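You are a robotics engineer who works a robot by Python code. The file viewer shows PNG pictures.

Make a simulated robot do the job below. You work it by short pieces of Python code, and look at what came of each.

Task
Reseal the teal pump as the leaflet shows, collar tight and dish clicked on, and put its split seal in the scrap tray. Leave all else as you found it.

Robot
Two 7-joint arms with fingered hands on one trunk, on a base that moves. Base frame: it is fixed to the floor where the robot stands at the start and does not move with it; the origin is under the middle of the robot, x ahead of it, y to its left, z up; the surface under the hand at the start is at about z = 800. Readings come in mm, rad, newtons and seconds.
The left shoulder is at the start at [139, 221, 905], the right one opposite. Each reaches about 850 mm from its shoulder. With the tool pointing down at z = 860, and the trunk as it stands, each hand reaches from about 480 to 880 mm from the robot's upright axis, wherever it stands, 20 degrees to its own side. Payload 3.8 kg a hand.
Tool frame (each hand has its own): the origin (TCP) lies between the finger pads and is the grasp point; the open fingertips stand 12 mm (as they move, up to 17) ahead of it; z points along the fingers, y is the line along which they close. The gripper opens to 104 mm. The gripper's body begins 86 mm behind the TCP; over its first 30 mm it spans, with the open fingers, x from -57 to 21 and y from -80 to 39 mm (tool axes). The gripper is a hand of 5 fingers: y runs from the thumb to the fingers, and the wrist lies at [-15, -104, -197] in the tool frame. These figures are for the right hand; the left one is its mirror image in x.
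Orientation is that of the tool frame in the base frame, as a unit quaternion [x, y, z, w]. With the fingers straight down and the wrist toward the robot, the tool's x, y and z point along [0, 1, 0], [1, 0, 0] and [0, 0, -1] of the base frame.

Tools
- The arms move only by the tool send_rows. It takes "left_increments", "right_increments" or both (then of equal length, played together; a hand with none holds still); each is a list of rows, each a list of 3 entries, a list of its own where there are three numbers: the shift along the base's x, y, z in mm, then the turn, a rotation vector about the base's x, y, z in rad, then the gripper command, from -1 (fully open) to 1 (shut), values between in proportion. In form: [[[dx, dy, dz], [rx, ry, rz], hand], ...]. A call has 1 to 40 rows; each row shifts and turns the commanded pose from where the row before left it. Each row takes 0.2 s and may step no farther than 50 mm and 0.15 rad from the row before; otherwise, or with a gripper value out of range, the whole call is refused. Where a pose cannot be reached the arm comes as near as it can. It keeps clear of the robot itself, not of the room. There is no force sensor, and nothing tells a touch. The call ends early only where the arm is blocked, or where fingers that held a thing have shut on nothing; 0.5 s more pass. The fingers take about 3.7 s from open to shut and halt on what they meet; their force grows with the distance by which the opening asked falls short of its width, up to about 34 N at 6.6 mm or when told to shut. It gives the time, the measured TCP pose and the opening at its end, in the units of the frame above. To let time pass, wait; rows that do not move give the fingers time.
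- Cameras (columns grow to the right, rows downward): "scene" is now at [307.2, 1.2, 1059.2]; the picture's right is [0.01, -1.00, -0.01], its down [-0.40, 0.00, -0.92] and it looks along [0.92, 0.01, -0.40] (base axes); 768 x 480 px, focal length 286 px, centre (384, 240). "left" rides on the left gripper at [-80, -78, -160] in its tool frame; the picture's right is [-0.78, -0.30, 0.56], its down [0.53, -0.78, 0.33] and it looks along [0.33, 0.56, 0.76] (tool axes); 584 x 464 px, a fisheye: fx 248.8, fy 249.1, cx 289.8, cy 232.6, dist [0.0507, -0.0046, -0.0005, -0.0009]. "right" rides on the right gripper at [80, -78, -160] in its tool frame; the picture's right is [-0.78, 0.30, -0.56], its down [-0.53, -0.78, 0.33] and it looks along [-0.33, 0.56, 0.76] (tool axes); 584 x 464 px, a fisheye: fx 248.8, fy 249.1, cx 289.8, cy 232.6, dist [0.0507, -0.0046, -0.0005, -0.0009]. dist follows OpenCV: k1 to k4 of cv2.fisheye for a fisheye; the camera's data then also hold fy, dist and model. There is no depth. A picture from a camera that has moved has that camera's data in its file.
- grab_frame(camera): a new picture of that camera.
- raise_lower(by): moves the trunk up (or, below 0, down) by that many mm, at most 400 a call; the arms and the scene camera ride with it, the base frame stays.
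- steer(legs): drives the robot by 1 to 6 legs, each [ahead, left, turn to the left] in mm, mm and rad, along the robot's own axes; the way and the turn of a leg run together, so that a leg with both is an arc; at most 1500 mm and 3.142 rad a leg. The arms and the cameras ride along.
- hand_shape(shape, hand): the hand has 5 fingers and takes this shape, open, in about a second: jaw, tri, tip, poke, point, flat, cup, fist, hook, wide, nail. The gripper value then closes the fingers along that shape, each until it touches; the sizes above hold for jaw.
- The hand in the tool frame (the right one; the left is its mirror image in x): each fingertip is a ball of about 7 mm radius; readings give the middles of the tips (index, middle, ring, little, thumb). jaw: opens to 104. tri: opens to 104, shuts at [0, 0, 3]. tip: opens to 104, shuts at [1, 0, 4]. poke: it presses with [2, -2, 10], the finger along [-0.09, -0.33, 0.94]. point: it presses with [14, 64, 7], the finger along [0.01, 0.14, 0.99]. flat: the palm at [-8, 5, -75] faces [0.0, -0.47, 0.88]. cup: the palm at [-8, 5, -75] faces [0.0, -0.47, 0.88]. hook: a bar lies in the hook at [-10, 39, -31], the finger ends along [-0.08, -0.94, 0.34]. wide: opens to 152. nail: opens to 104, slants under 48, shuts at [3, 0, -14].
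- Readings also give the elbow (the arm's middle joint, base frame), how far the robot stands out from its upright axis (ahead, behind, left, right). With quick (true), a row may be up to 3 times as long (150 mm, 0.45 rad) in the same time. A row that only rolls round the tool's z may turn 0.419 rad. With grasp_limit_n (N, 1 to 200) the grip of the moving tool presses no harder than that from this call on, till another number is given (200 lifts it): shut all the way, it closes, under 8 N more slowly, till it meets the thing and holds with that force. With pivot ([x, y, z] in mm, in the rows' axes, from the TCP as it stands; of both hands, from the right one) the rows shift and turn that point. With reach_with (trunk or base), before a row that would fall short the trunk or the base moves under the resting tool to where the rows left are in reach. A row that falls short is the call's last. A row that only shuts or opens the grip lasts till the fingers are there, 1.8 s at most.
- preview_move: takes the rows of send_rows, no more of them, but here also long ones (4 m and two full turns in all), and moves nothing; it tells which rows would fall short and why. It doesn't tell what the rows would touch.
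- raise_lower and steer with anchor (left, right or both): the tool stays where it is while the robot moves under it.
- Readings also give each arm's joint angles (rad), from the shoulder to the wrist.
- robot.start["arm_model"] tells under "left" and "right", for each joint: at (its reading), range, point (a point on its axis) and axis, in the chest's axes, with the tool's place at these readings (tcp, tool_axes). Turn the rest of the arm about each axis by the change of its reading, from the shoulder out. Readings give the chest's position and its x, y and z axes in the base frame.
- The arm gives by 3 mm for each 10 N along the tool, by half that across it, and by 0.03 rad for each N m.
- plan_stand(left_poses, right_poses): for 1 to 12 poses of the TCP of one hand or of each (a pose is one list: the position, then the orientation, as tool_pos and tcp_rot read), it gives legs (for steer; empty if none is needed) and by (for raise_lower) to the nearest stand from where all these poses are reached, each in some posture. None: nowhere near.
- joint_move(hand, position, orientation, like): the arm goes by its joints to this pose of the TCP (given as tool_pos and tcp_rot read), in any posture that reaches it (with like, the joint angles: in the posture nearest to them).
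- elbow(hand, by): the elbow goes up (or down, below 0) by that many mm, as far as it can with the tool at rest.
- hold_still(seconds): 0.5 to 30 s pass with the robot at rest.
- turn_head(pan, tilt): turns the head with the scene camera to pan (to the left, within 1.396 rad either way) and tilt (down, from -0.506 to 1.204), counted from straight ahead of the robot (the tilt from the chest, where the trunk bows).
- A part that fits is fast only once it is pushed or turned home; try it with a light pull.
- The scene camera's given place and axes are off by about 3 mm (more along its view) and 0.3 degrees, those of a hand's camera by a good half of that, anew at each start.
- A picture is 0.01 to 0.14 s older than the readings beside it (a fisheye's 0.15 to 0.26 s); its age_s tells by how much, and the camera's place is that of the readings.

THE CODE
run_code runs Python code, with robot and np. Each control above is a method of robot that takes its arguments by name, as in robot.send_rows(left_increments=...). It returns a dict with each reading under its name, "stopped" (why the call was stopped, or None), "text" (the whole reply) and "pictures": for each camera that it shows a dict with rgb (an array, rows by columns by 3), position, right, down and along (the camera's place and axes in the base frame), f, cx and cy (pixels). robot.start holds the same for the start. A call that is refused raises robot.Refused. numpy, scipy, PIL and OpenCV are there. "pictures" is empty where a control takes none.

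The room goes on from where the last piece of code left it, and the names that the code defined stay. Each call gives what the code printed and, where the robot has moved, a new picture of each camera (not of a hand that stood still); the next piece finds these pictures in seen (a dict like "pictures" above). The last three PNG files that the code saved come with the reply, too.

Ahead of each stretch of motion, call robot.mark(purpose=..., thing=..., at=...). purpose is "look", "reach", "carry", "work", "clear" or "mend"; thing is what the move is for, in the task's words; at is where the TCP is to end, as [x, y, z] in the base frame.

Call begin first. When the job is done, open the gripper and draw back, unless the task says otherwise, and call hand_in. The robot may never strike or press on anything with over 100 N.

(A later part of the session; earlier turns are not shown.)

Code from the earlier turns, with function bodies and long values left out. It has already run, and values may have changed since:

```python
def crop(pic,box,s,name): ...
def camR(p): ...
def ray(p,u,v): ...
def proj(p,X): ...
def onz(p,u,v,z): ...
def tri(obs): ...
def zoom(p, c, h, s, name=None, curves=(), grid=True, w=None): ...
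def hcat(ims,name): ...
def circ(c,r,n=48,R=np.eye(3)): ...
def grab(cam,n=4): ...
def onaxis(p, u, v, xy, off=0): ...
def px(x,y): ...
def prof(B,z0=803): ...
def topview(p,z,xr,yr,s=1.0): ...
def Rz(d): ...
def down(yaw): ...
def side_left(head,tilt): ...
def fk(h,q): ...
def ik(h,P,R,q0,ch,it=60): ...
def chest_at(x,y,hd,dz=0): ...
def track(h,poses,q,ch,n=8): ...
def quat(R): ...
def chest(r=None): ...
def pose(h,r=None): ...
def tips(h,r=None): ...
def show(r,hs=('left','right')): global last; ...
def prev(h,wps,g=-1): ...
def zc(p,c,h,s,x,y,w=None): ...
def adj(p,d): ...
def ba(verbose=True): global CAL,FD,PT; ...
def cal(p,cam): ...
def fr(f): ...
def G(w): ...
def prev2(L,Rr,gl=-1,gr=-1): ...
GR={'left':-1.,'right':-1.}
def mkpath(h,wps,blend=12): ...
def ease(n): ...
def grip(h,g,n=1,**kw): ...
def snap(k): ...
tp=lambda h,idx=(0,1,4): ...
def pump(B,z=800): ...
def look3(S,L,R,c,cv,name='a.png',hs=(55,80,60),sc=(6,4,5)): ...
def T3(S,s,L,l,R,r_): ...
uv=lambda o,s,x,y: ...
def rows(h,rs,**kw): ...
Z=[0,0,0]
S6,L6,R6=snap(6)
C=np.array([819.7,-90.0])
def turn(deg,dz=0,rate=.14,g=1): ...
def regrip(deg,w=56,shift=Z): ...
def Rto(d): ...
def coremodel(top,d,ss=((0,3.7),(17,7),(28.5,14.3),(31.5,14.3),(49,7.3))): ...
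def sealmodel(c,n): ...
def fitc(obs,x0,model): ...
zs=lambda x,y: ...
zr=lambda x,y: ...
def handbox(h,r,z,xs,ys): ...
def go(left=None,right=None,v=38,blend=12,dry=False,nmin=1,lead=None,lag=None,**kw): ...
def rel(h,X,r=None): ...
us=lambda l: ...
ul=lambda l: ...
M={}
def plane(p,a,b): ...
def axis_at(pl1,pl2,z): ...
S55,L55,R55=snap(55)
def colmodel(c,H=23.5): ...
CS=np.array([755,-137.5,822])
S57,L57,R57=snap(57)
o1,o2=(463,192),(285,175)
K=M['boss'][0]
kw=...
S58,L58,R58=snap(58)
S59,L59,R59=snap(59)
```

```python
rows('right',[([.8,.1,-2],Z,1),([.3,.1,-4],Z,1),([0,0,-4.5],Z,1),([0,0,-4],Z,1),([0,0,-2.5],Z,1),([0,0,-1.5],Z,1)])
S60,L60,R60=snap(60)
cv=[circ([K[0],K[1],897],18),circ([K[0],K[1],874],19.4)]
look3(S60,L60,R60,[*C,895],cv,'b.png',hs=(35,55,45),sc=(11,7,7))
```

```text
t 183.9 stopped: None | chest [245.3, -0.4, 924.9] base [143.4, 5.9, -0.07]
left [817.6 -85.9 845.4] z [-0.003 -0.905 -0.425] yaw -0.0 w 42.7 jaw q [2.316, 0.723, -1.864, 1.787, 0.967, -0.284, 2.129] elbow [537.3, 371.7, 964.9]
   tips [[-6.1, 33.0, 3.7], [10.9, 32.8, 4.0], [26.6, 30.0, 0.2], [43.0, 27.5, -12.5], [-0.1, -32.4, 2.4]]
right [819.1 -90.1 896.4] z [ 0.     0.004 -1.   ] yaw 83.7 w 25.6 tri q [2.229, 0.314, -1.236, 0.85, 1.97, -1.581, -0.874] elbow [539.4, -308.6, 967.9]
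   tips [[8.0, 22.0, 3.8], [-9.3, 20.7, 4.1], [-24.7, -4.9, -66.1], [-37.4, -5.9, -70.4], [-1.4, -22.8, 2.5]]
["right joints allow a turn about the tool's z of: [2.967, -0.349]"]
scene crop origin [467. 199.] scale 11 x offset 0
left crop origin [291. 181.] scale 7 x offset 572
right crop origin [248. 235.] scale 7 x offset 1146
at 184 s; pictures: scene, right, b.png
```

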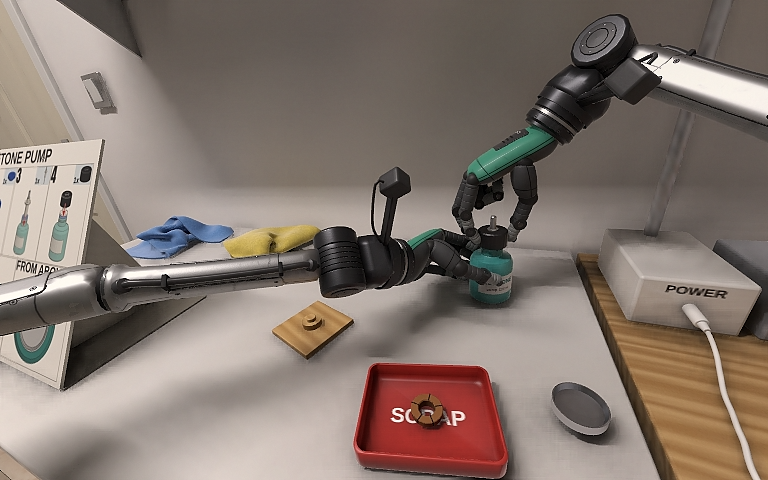

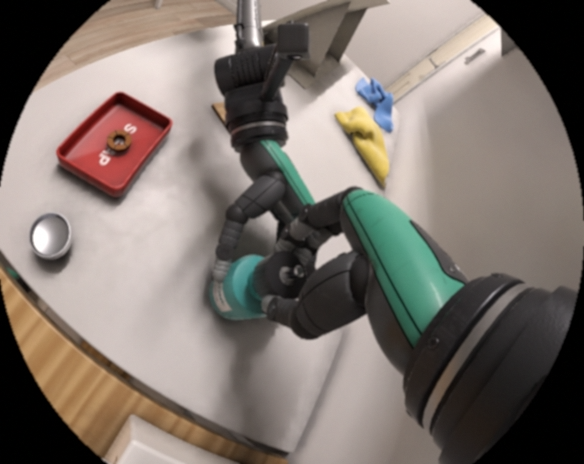

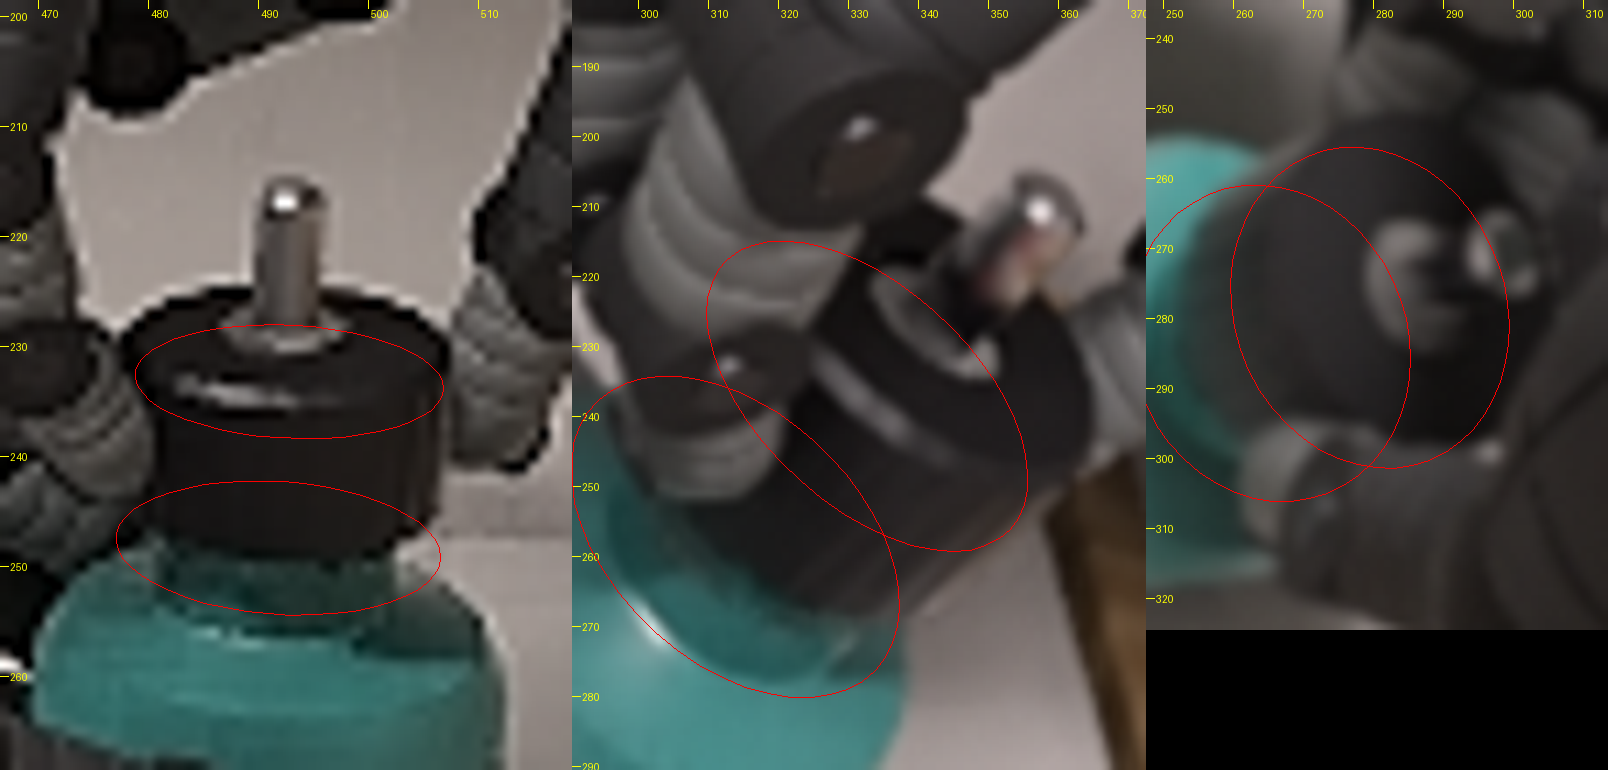

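```python
def turn(deg,dz=0,rate=.14,g=1,pre=(),dxy=(0,0),**kw):
    n=1
    while np.diff(ease(n)).max()*abs(np.radians(deg))>rate:n+=1
    du=np.diff(ease(n))
    return rows('right',list(pre)+[([dxy[0]*u,dxy[1]*u,dz*u],[0,0,np.radians(deg)*u],g) for u in du],**kw)
robot.mark(purpose="work",thing="collar",at=[818,-89,893])
turn(-150,-1.5,pre=[([0,0,-1.2],Z,1),([0,0,-1],Z,1)],pivot=[-.6,.7,0])
S61,L61,R61=snap(61)
look3(S61,L61,R61,[*C,880],cv,'b.png',hs=(48,55,45),sc=(8,7,7))
```

```text
t 188.9 stopped: None | chest [245.8, -1.7, 921.9] base [143.5, 5.9, -0.07]
left [817.3 -86.1 845.7] z [-0.004 -0.904 -0.428] yaw -0.1 w 42.7 jaw q [2.33, 0.724, -1.868, 1.791, 0.976, -0.286, 2.124] elbow [537.3, 371.7, 964.9]
   tips [[-6.1, 33.0, 3.7], [11.6, 33.7, 3.9], [26.6, 30.0, 0.2], [43.0, 27.5, -12.5], [0.7, -31.0, 2.6]]
right [818.9 -89.2 894.4] z [ 0.002 -0.002 -1.   ] yaw -66.1 w 25.9 tri q [2.505, 0.04, -1.719, 0.965, 1.384, -1.96, 1.834] elbow [531.9, -225.9, 1030.9]
   tips [[8.0, 21.2, 2.9], [-9.3, 20.7, 4.1], [-24.7, -4.9, -66.1], [-37.4, -5.9, -70.4], [-1.4, -22.8, 2.5]]
["right joints allow a turn about the tool's z of: [0.349, -2.967]"]
scene crop origin [456. 193.] scale 8 x offset 0
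left crop origin [278. 194.] scale 7 x offset 576
right crop origin [238. 232.] scale 7 x offset 1150
at 189 s; pictures: scene, right, b.png
```

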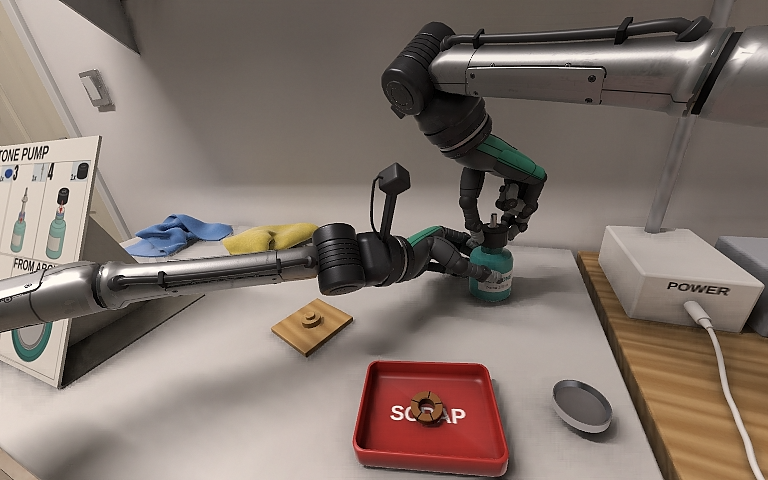

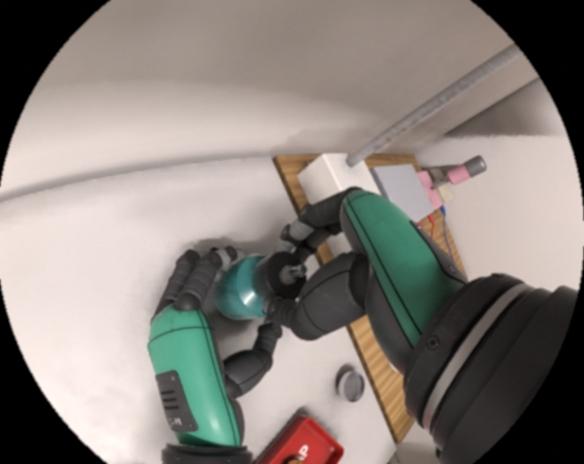

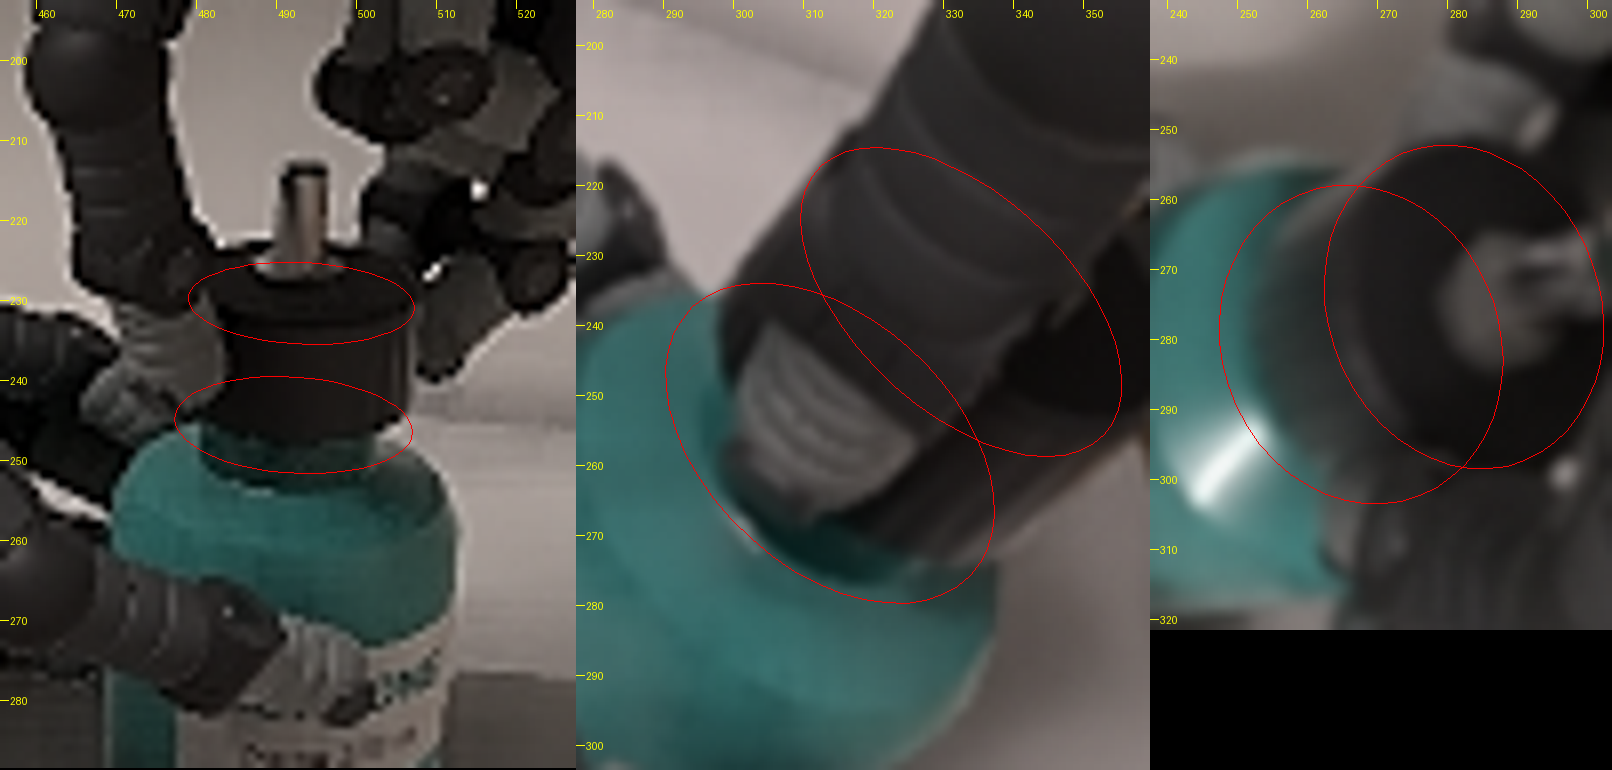

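```python
shots=[]
def stroke(k,deg=150,dz=-1.25,back=150):
    regrip(back,54)
    shots.append(snap(k))
    robot.send_rows(right_increments=[[Z,Z,1]]);GR['right']=1
    robot.mark(purpose="work",thing="collar",at=(pose('right')[0]+[0,0,dz]).tolist())
    return turn(-deg,dz)
def strip(sh,name):
    a=[zoom(cal(s[0],'scene'),proj(cal(s[0],'scene'),[*C,865])[0],52,7,None,cv,w=28) for s in sh];hcat(a,name)
r=stroke(62)
if not r['stopped']: r=stroke(63)
shots.append(snap(64))
strip([(S60,)]+shots,'b.png')
```

```text
t 193.5 stopped: None | chest [245.7, -1.1, 921.6] base [143.5, 5.9, -0.07]
left [817.5 -86.6 845.6] z [-0.005 -0.905 -0.425] yaw -0.2 w 42.7 jaw q [2.328, 0.724, -1.864, 1.792, 0.974, -0.29, 2.128] elbow [538.1, 373.1, 958.5]
   tips [[-6.1, 33.0, 3.7], [11.6, 33.7, 3.9], [26.6, 30.0, 0.2], [43.0, 27.5, -12.5], [0.7, -31.0, 2.6]]
right [817.9 -88.6 892.7] z [-0.002  0.006 -1.   ] yaw 83.8 w 54.3 tri q [2.243, 0.332, -1.274, 0.878, 2.011, -1.559, -0.871] elbow [538.1, -312.0, 966.4]
   tips [[8.1, 34.4, 3.6], [-9.1, 33.5, 4.2], [-25.3, -7.6, -55.2], [-35.5, -8.3, -62.0], [0.4, -34.4, 3.4]]
["right joints allow a turn about the tool's z of: [2.967, -0.349]"]
t 200.1 stopped: None | chest [245.6, -1.4, 923.0] base [143.4, 5.9, -0.07]
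left [817.7 -85.6 845.5] z [-0.002 -0.904 -0.427] yaw 0.0 w 42.3 jaw q [2.321, 0.728, -1.864, 1.792, 0.967, -0.288, 2.129] elbow [538.7, 374.9, 959.9]
   tips [[-6.1, 32.0, 3.5], [11.8, 33.0, 2.7], [26.6, 30.0, 0.2], [43.0, 27.5, -12.5], [-1.4, -31.9, 2.5]]
right [819.2 -90.4 890.5] z [ 0.004 -0.009 -1.   ] yaw -66.5 w 24.6 tri q [2.506, 0.038, -1.742, 0.97, 1.396, -1.948, 1.848] elbow [531.1, -223.6, 1029.3]
   tips [[10.3, 19.0, 3.0], [-4.8, 20.9, 4.0], [-25.2, -5.4, -66.4], [-37.5, -6.6, -71.3], [-3.5, -25.1, 2.9]]
["right joints allow a turn about the tool's z of: [0.349, -2.967]"]
t 204.7 stopped: None | chest [245.8, -1.5, 922.6] base [143.5, 5.9, -0.07]
left [817.2 -88.3 845.2] z [-0.004 -0.904 -0.427] yaw -0.1 w 42.3 jaw q [2.325, 0.724, -1.864, 1.792, 0.97, -0.288, 2.129] elbow [537.0, 373.7, 958.1]
   tips [[-5.9, 32.5, 4.4], [11.8, 33.0, 2.7], [26.6, 30.0, 0.2], [43.0, 27.5, -12.5], [0.2, -31.8, 2.8]]
right [819.5 -87.1 887.7] z [-0.001  0.01  -1.   ] yaw 83.9 w 53.9 tri q [2.229, 0.326, -1.262, 0.869, 1.997, -1.562, -0.88] elbow [537.9, -309.2, 964.9]
   tips [[9.2, 33.2, 4.4], [-9.2, 34.1, 4.4], [-25.3, -7.4, -55.0], [-37.1, -8.7, -61.6], [0.1, -35.0, 3.2]]
["right joints allow a turn about the tool's z of: [2.967, -0.349]"]
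t 211.3 stopped: None | chest [245.8, -1.5, 922.5] base [143.5, 5.9, -0.07]
left [817.5 -85.9 845. ] z [-0.003 -0.905 -0.425] yaw -0.0 w 42.7 jaw q [2.328, 0.726, -1.866, 1.792, 0.974, -0.286, 2.128] elbow [539.1, 373.2, 963.4]
   tips [[-4.6, 32.2, 3.5], [11.8, 33.0, 2.7], [26.6, 30.0, 0.2], [43.0, 27.5, -12.5], [-1.1, -32.2, 3.0]]
right [818.5 -89.9 888.5] z [ 0.007 -0.005 -1.   ] yaw -66.5 w 24.1 tri q [2.519, 0.047, -1.759, 0.991, 1.419, -1.936, 1.862] elbow [530.2, -226.6, 1030.1]
   tips [[8.6, 19.9, 3.2], [-8.1, 20.3, 3.7], [-23.7, -5.1, -64.6], [-37.1, -5.9, -69.4], [-0.2, -24.9, 2.8]]
["right joints allow a turn about the tool's z of: [0.349, -2.967]"]
at 211 s; pictures: scene, right, b.png
```

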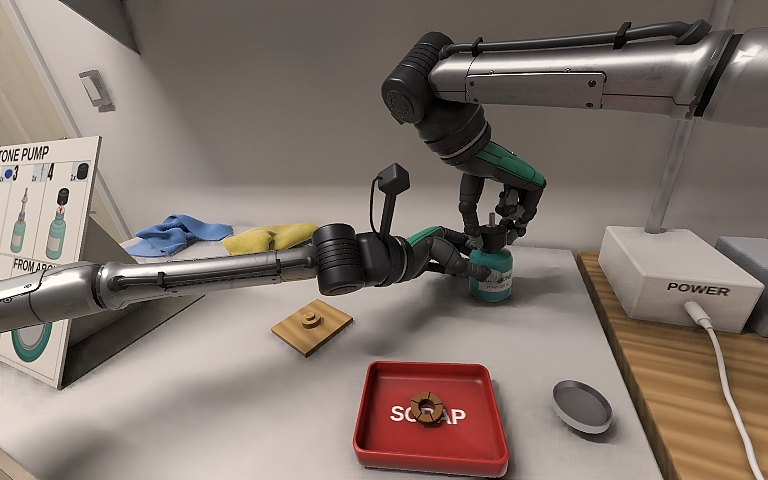

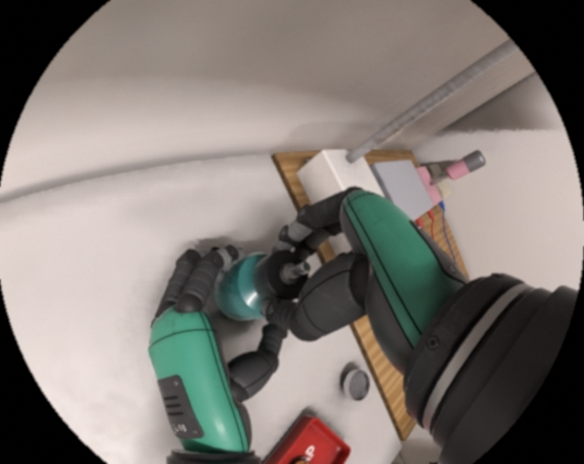

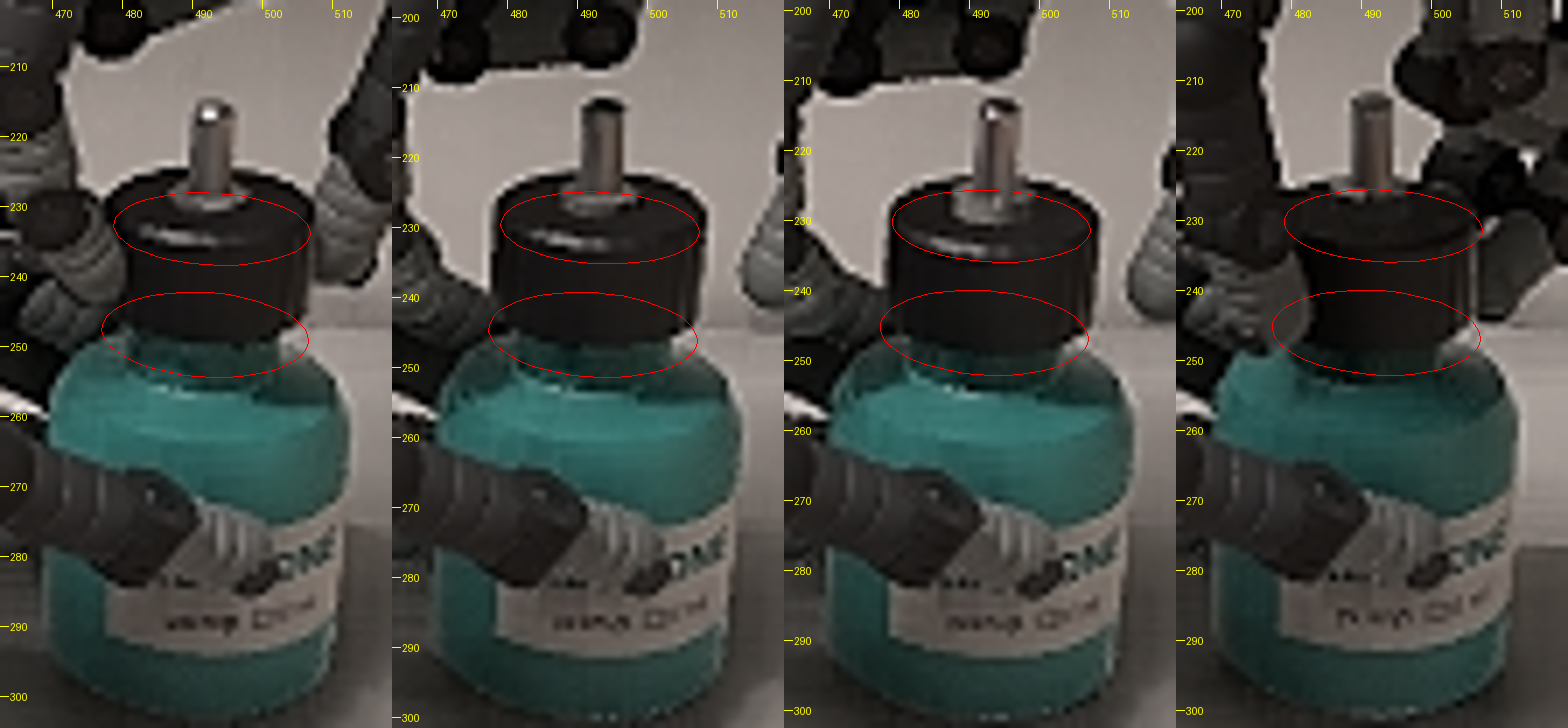

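```python
shots=[]
r=stroke(65,150,-.3)
shots.append(snap(66))
strip([(S6,)]+shots,'b.png')
```

```text
t 215.9 stopped: None | chest [246.1, -1.9, 922.2] base [143.5, 5.9, -0.07]
left [816.4 -87.6 845.4] z [-0.005 -0.905 -0.425] yaw -0.2 w 42.4 jaw q [2.328, 0.724, -1.866, 1.792, 0.974, -0.288, 2.128] elbow [537.2, 369.1, 963.5]
   tips [[-4.6, 32.2, 3.5], [11.8, 33.0, 2.7], [26.6, 30.0, 0.2], [43.0, 27.5, -12.5], [0.8, -32.5, 3.4]]
right [816.8 -89.3 888.2] z [-0.002  0.008 -1.   ] yaw 84.2 w 54.3 tri q [2.244, 0.332, -1.292, 0.874, 2.026, -1.553, -0.885] elbow [538.9, -311.7, 968.9]
   tips [[9.4, 34.3, 3.8], [-9.4, 34.3, 4.0], [-25.0, -6.4, -56.1], [-37.0, -6.7, -61.9], [-0.3, -34.7, 3.1]]
["right joints allow a turn about the tool's z of: [2.967, -0.349]"]
t 222.2 stopped: None | chest [244.8, -1.8, 923.4] base [143.5, 5.9, -0.07]
left [816.6 -87.1 845.3] z [-0.005 -0.905 -0.425] yaw -0.2 w 42.4 jaw q [2.328, 0.726, -1.868, 1.792, 0.974, -0.284, 2.126] elbow [537.2, 369.1, 963.5]
   tips [[-6.1, 31.8, 4.5], [10.7, 32.6, 4.1], [26.6, 30.0, 0.2], [43.0, 27.5, -12.5], [-1.7, -31.5, 2.8]]
right [819.8 -90.  887. ] z [ 0.004 -0.007 -1.   ] yaw -66.2 w 24.4 tri q [2.524, 0.042, -1.777, 0.983, 1.435, -1.925, 1.855] elbow [528.2, -226.3, 1031.2]
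   tips [[6.6, 20.4, 3.8], [-11.6, 20.9, 2.7], [-25.3, -3.8, -65.2], [-36.6, -5.1, -70.2], [-1.3, -23.4, 1.9]]
["right joints allow a turn about the tool's z of: [0.349, -2.967]"]
at 222 s; pictures: scene, b.png
```

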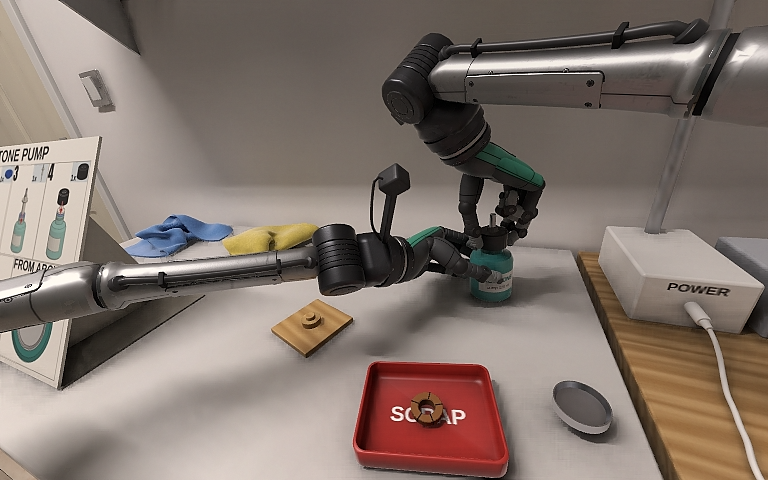

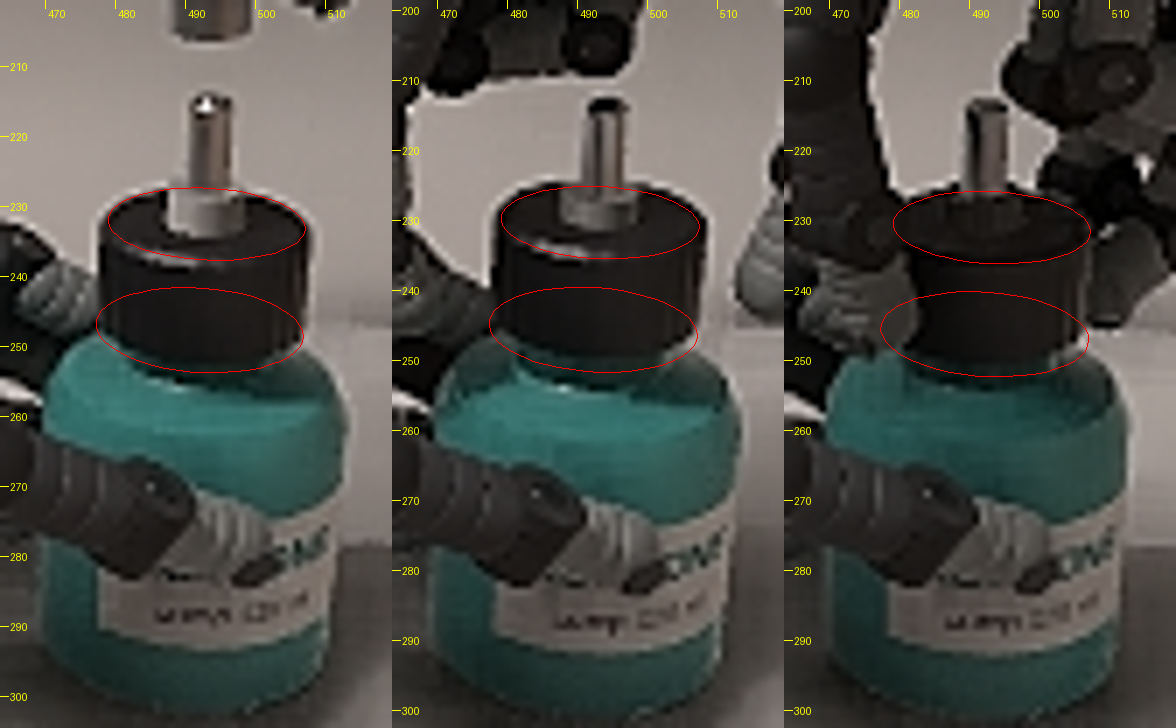

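```python
shots=[]
r=stroke(67,85,0)
yaw=lambda h:np.degrees(np.arctan2(pose(h)[1][1,1],pose(h)[1][0,1]))
cmd=83.8-85;print('lag',yaw('right')-cmd,yaw('left'))
shots.append(snap(68))
if abs(yaw('right')-cmd)<.8:
    turn(-30,0,.1);cmd-=30;print('lag',yaw('right')-cmd,yaw('left'))
    shots.append(snap(69))
strip([(S6,)]+shots,'b.png')
```

```text
t 226.8 stopped: None | chest [244.4, -1.1, 923.8] base [143.5, 5.9, -0.07]
left [816.4 -87.7 845.3] z [-0.004 -0.904 -0.428] yaw -0.1 w 42.5 jaw q [2.321, 0.724, -1.866, 1.791, 0.967, -0.286, 2.129] elbow [536.4, 373.0, 960.0]
   tips [[-6.1, 31.8, 4.5], [10.7, 32.6, 4.1], [27.7, 30.6, -0.3], [43.0, 27.5, -12.5], [0.1, -32.1, 3.0]]
right [818.4 -89.6 887.2] z [ 0.001  0.01  -1.   ] yaw 84.0 w 54.5 tri q [2.238, 0.339, -1.297, 0.883, 2.026, -1.543, -0.885] elbow [537.8, -314.6, 966.6]
   tips [[8.0, 34.1, 3.7], [-7.7, 34.6, 3.3], [-24.8, -6.7, -56.3], [-36.1, -8.7, -61.7], [0.2, -35.1, 2.9]]
["right joints allow a turn about the tool's z of: [2.967, -0.349]"]
t 231.5 stopped: None | chest [244.4, -1.0, 923.7] base [143.5, 5.9, -0.07]
left [817.3 -86.2 846.1] z [-0.004 -0.905 -0.424] yaw -0.1 w 42.3 jaw q [2.325, 0.726, -1.868, 1.791, 0.97, -0.283, 2.128] elbow [533.6, 376.2, 957.9]
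   tips [[-6.1, 31.8, 4.5], [10.7, 32.6, 4.1], [27.0, 29.9, -0.2], [43.0, 27.5, -12.5], [0.1, -32.1, 3.0]]
right [818.8 -89.3 887.7] z [ 0.009  0.003 -1.   ] yaw -1.5 w 22.7 tri q [2.517, 0.476, -1.677, 1.485, 1.435, -1.342, 0.998] elbow [503.1, -351.3, 1027.2]
   tips [[9.0, 21.3, 4.7], [-8.6, 19.6, 3.8], [-25.3, -5.2, -65.1], [-37.4, -5.5, -71.3], [-0.5, -24.0, 3.6]]
["right joints allow a turn about the tool's z of: [1.571, -1.745]"]
lag -0.2593647029037014 -0.13035094515854917
t 233.4 stopped: None | chest [244.7, -1.4, 922.0] base [143.5, 5.9, -0.07]
left [817.5 -85.5 845.5] z [-0.001 -0.905 -0.425] yaw 0.0 w 42.3 jaw q [2.328, 0.728, -1.868, 1.791, 0.972, -0.284, 2.128] elbow [533.6, 376.2, 957.9]
   tips [[-6.1, 31.8, 4.5], [10.7, 32.6, 4.1], [27.2, 28.9, -0.5], [43.0, 27.5, -12.5], [0.0, -32.0, 2.5]]
right [819.5 -89.  887.5] z [ 0.004 -0.007 -1.   ] yaw -31.1 w 21.5 tri q [2.573, 0.295, -1.759, 1.349, 1.41, -1.6, 1.464] elbow [516.1, -299.1, 1042.9]
   tips [[11.6, 20.1, 3.8], [-7.3, 18.6, 4.1], [-25.3, -5.2, -65.1], [-37.4, -5.5, -71.3], [-0.5, -24.0, 3.6]]
["right joints allow a turn about the tool's z of: [1.047, -2.269]"]
lag 0.12221181979093743 0.04995711119174956
at 233 s; pictures: scene, right, b.png
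```

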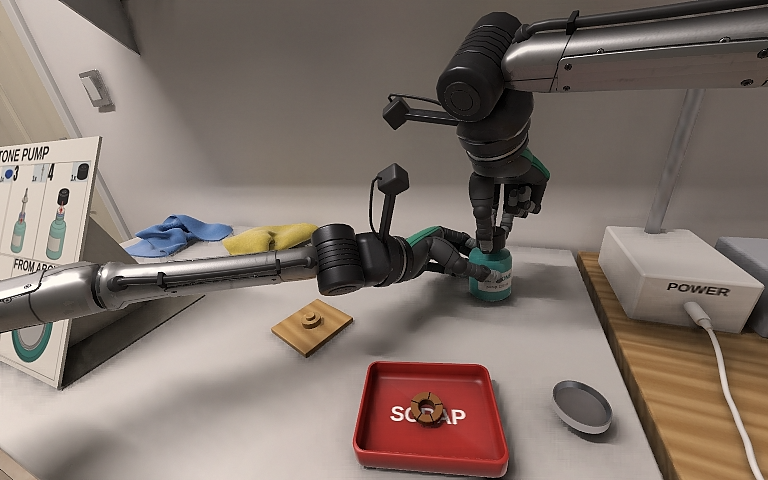

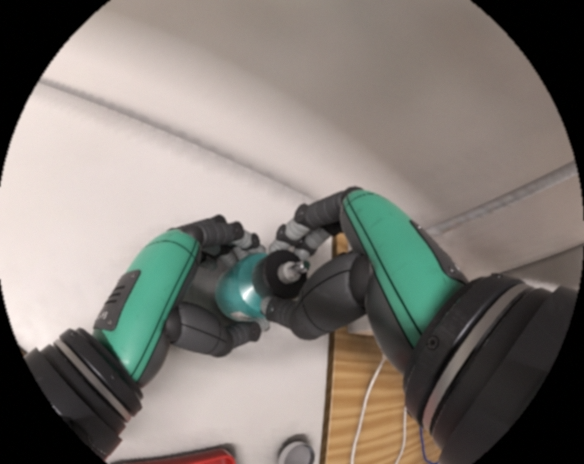

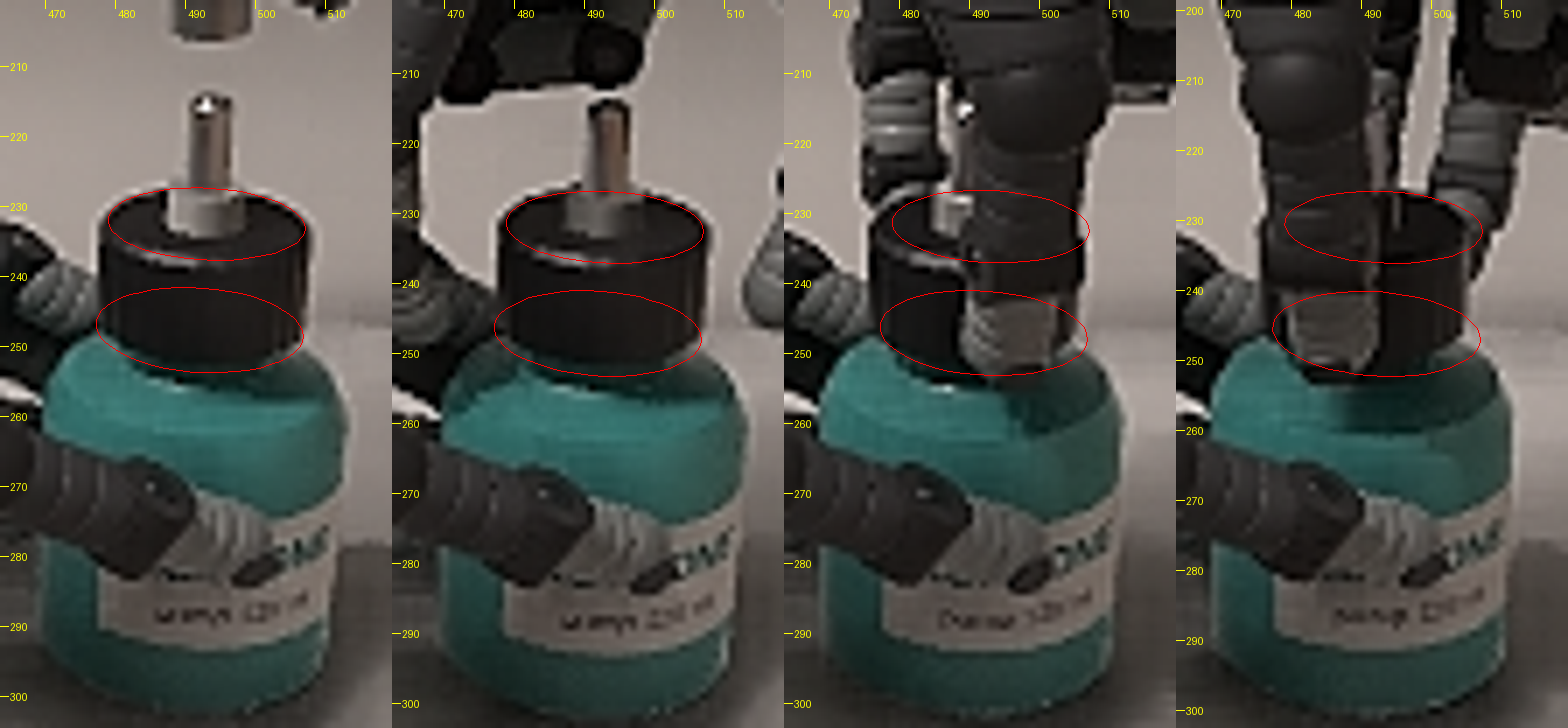

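```python
turn(-20,0,.08);cmd-=20;print('lag',yaw('right')-cmd,yaw('left'))
shots.append(snap(70))
strip(shots[1:],'b.png')
def bright(p,g=.5):
    q=dict(p);q['rgb']=(255*np.clip(p['rgb']/110.,0,1)).astype(np.uint8);return q
hcat([zoom(bright(s[2]),(282,275),32,8) for s in shots[1:]],'a.png')
```

```text
t 235.3 stopped: None | chest [244.9, -1.4, 921.9] base [143.5, 5.9, -0.07]
left [817.3 -86.  845.5] z [-0.002 -0.905 -0.424] yaw 0.0 w 42.2 jaw q [2.332, 0.726, -1.871, 1.791, 0.979, -0.281, 2.124] elbow [535.5, 372.8, 964.8]
   tips [[-6.3, 32.9, 4.7], [10.7, 32.6, 4.1], [27.2, 28.9, -0.5], [43.0, 27.5, -12.5], [0.0, -32.0, 2.5]]
right [819.6 -89.  887.3] z [ 0.007 -0.002 -1.   ] yaw -51.4 w 23.0 tri q [2.571, 0.155, -1.798, 1.175, 1.447, -1.773, 1.714] elbow [520.6, -258.8, 1042.5]
   tips [[5.7, 20.6, 3.8], [-8.7, 18.8, 3.2], [-25.3, -5.2, -65.1], [-37.4, -5.5, -71.3], [1.0, -25.2, 3.0]]
["right joints allow a turn about the tool's z of: [0.698, -2.618]"]
lag -0.15575064690600726 0.006354417536142492
at 235 s; pictures: scene, right, b.png, a.png
```

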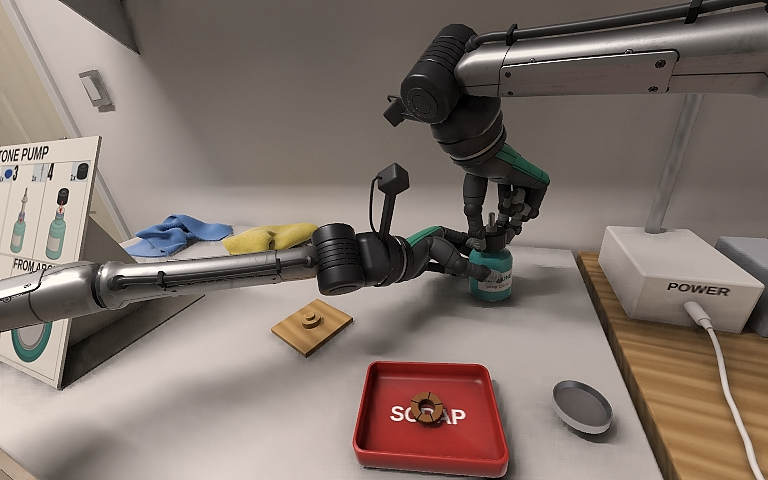

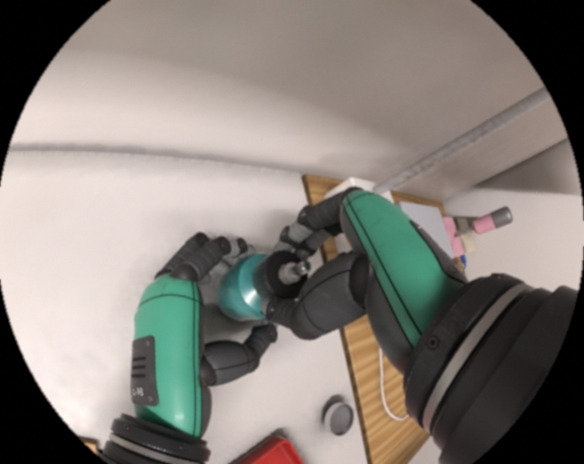

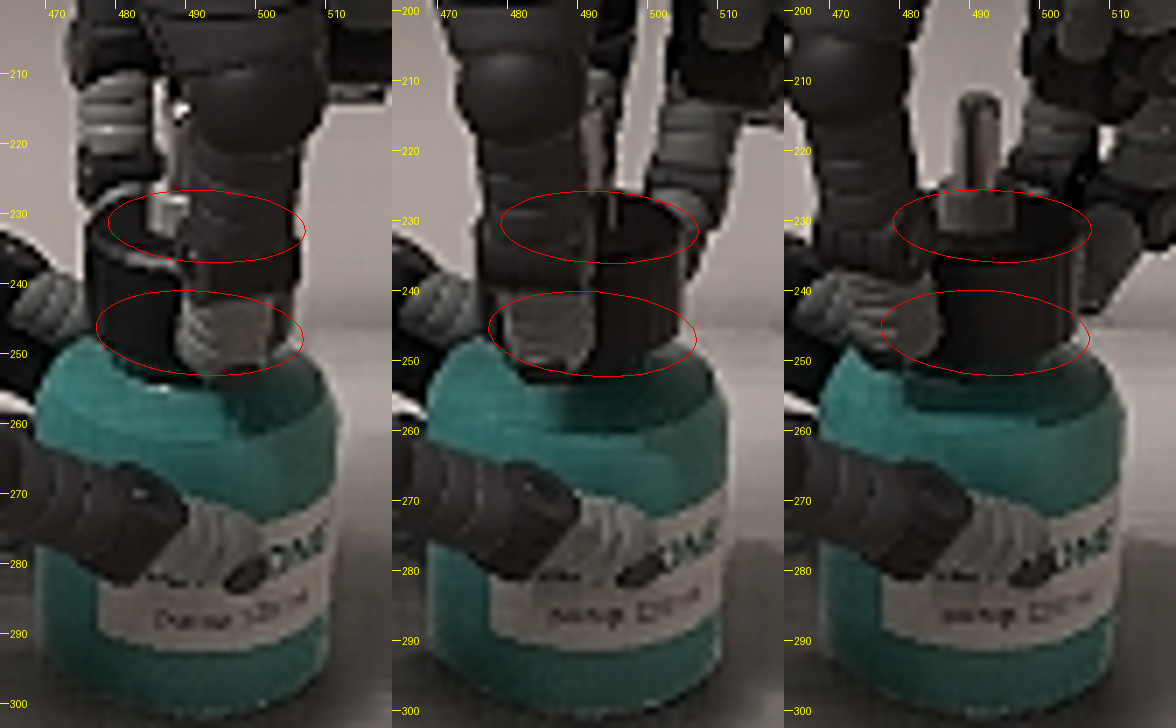

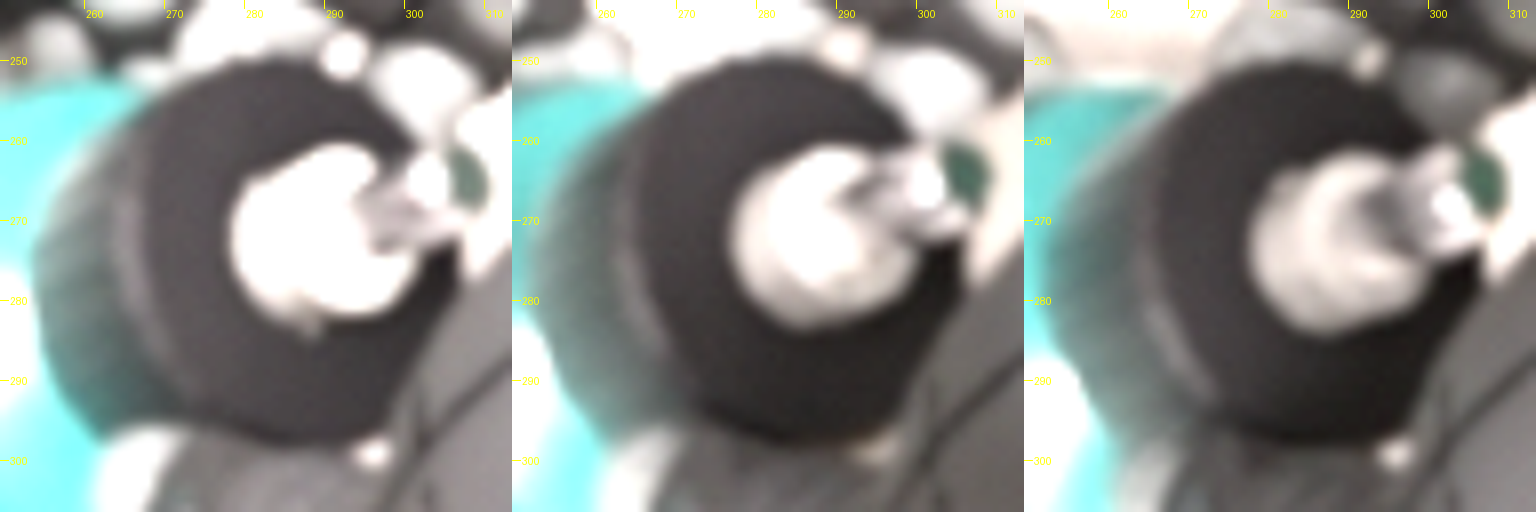

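```python
def enh(p,lo=15,hi=75):
    q=dict(p);g=p['rgb'].astype(float).mean(2);q['rgb']=np.repeat((255*np.clip((g-lo)/(hi-lo),0,1)).astype(np.uint8)[...,None],3,2);return q
hcat([zoom(enh(s[0],10,60),(493,240),18,12,grid=False) for s in shots],'a.png')
hcat([zoom(enh(s[1],20,70),(325,252),36,6,grid=False) for s in shots],'b.png')
```

```text
at 235 s; pictures: a.png, b.png
```

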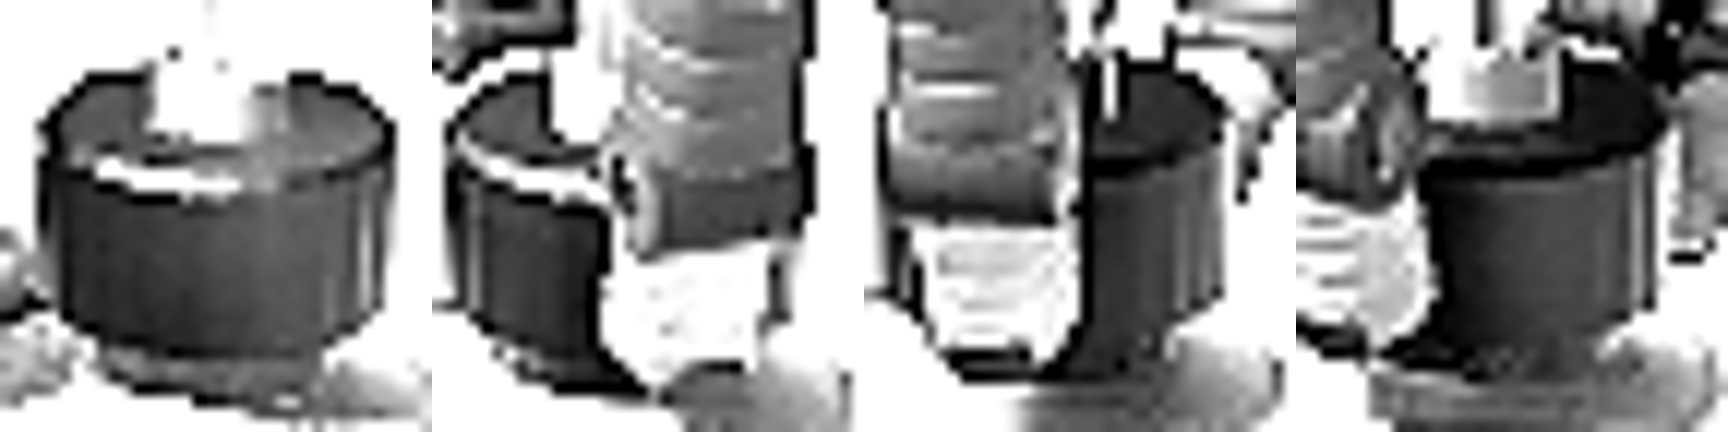

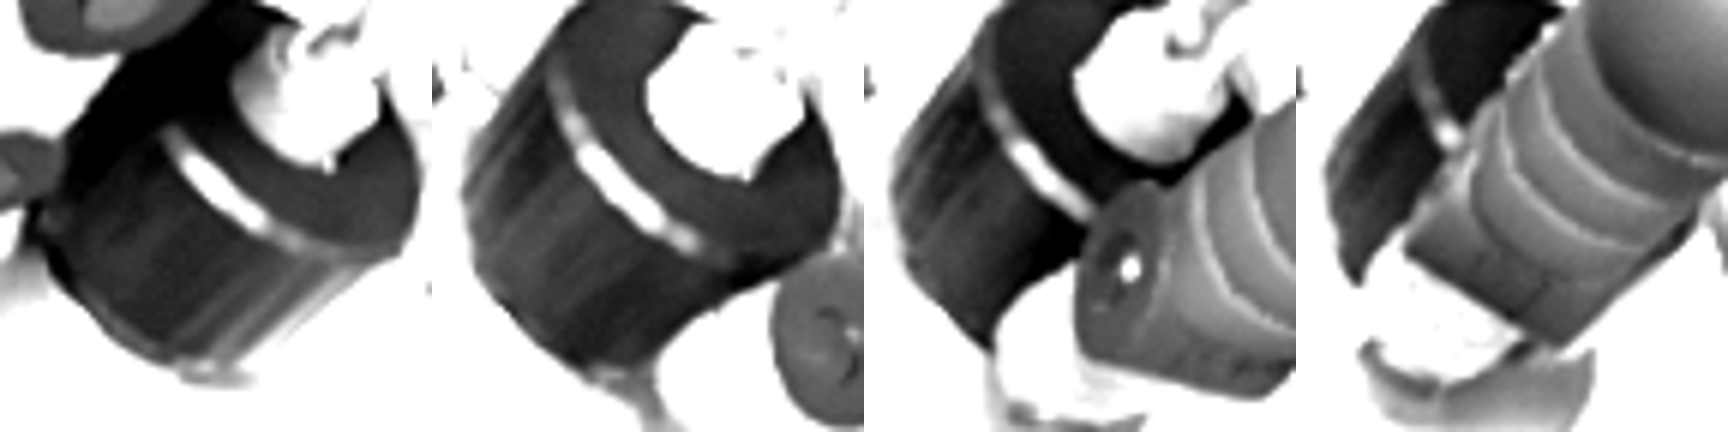

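```python
def grabf(cam,n=24):
    ps=[robot.grab_frame(camera=cam)['pictures'][cam] for i in range(n)];p=dict(ps[-1]);p['rgb']=np.mean([q['rgb'].astype(np.float32) for q in ps],0)
    if cam=='scene':p['cx']=383.5;p['cy']=239.5
    return cal(p,cam)
hs=[[grabf(c) for c in('scene','left','right')]]
for i in range(2):
    turn(-6,0,.06);cmd-=6;print('lag',yaw('right')-cmd,yaw('left'))
    hs.append([grabf(c) for c in('scene','left','right')])
hcat([zoom(enh(s[0],10,60),(493,240),18,12,grid=False) for s in hs],'a.png')
hcat([zoom(enh(s[1],20,60),(305,240),20,11,grid=False) for s in hs],'b.png')
hcat([zoom(enh(s[2],25,70),(265,275),22,10,grid=False) for s in hs],'c.png')
```

```text
t 236.2 stopped: None | chest [244.7, -1.4, 922.0] base [143.5, 5.9, -0.07]
left [817.3 -86.4 846.5] z [-0.005 -0.906 -0.424] yaw -0.1 w 42.2 jaw q [2.334, 0.726, -1.874, 1.789, 0.986, -0.278, 2.121] elbow [535.5, 372.8, 964.8]
   tips [[-6.3, 32.9, 4.7], [11.2, 33.6, 3.2], [27.0, 29.8, -0.1], [43.0, 27.5, -12.5], [0.0, -32.0, 2.5]]
right [819.1 -88.9 887.5] z [ 0.005 -0.009 -1.   ] yaw -56.8 w 22.6 tri q [2.56, 0.11, -1.803, 1.108, 1.454, -1.827, 1.77] elbow [521.6, -245.7, 1041.6]
   tips [[6.7, 21.2, 3.5], [-8.7, 18.8, 3.2], [-25.3, -5.2, -65.1], [-37.4, -5.5, -71.3], [-0.9, -24.1, 2.9]]
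["right joints allow a turn about the tool's z of: [0.524, -2.793]"]
lag 0.44506707030647163 -0.14913518065087805
t 237.3 stopped: None | chest [244.8, -1.4, 921.9] base [143.5, 5.9, -0.07]
left [817.3 -87.4 845.5] z [-0.008 -0.905 -0.426] yaw -0.3 w 42.2 jaw q [2.337, 0.724, -1.878, 1.791, 0.991, -0.276, 2.117] elbow [534.8, 372.2, 962.9]
   tips [[-6.3, 32.9, 4.7], [11.2, 33.6, 3.2], [27.0, 29.8, -0.1], [43.0, 27.5, -12.5], [-0.8, -31.8, 3.4]]
right [819.2 -89.4 886.6] z [ 0.005 -0.003 -1.   ] yaw -62.8 w 22.6 tri q [2.546, 0.066, -1.805, 1.031, 1.463, -1.88, 1.827] elbow [527.7, -233.5, 1040.1]
   tips [[6.0, 21.0, 4.0], [-10.4, 19.8, 3.5], [-25.3, -5.2, -65.1], [-37.4, -5.5, -71.3], [-3.7, -23.8, 2.9]]
["right joints allow a turn about the tool's z of: [0.349, -2.793]"]
lag 0.382713138826297 -0.32862672574986057
at 237 s; pictures: scene, right, a.png, b.png, c.png
```

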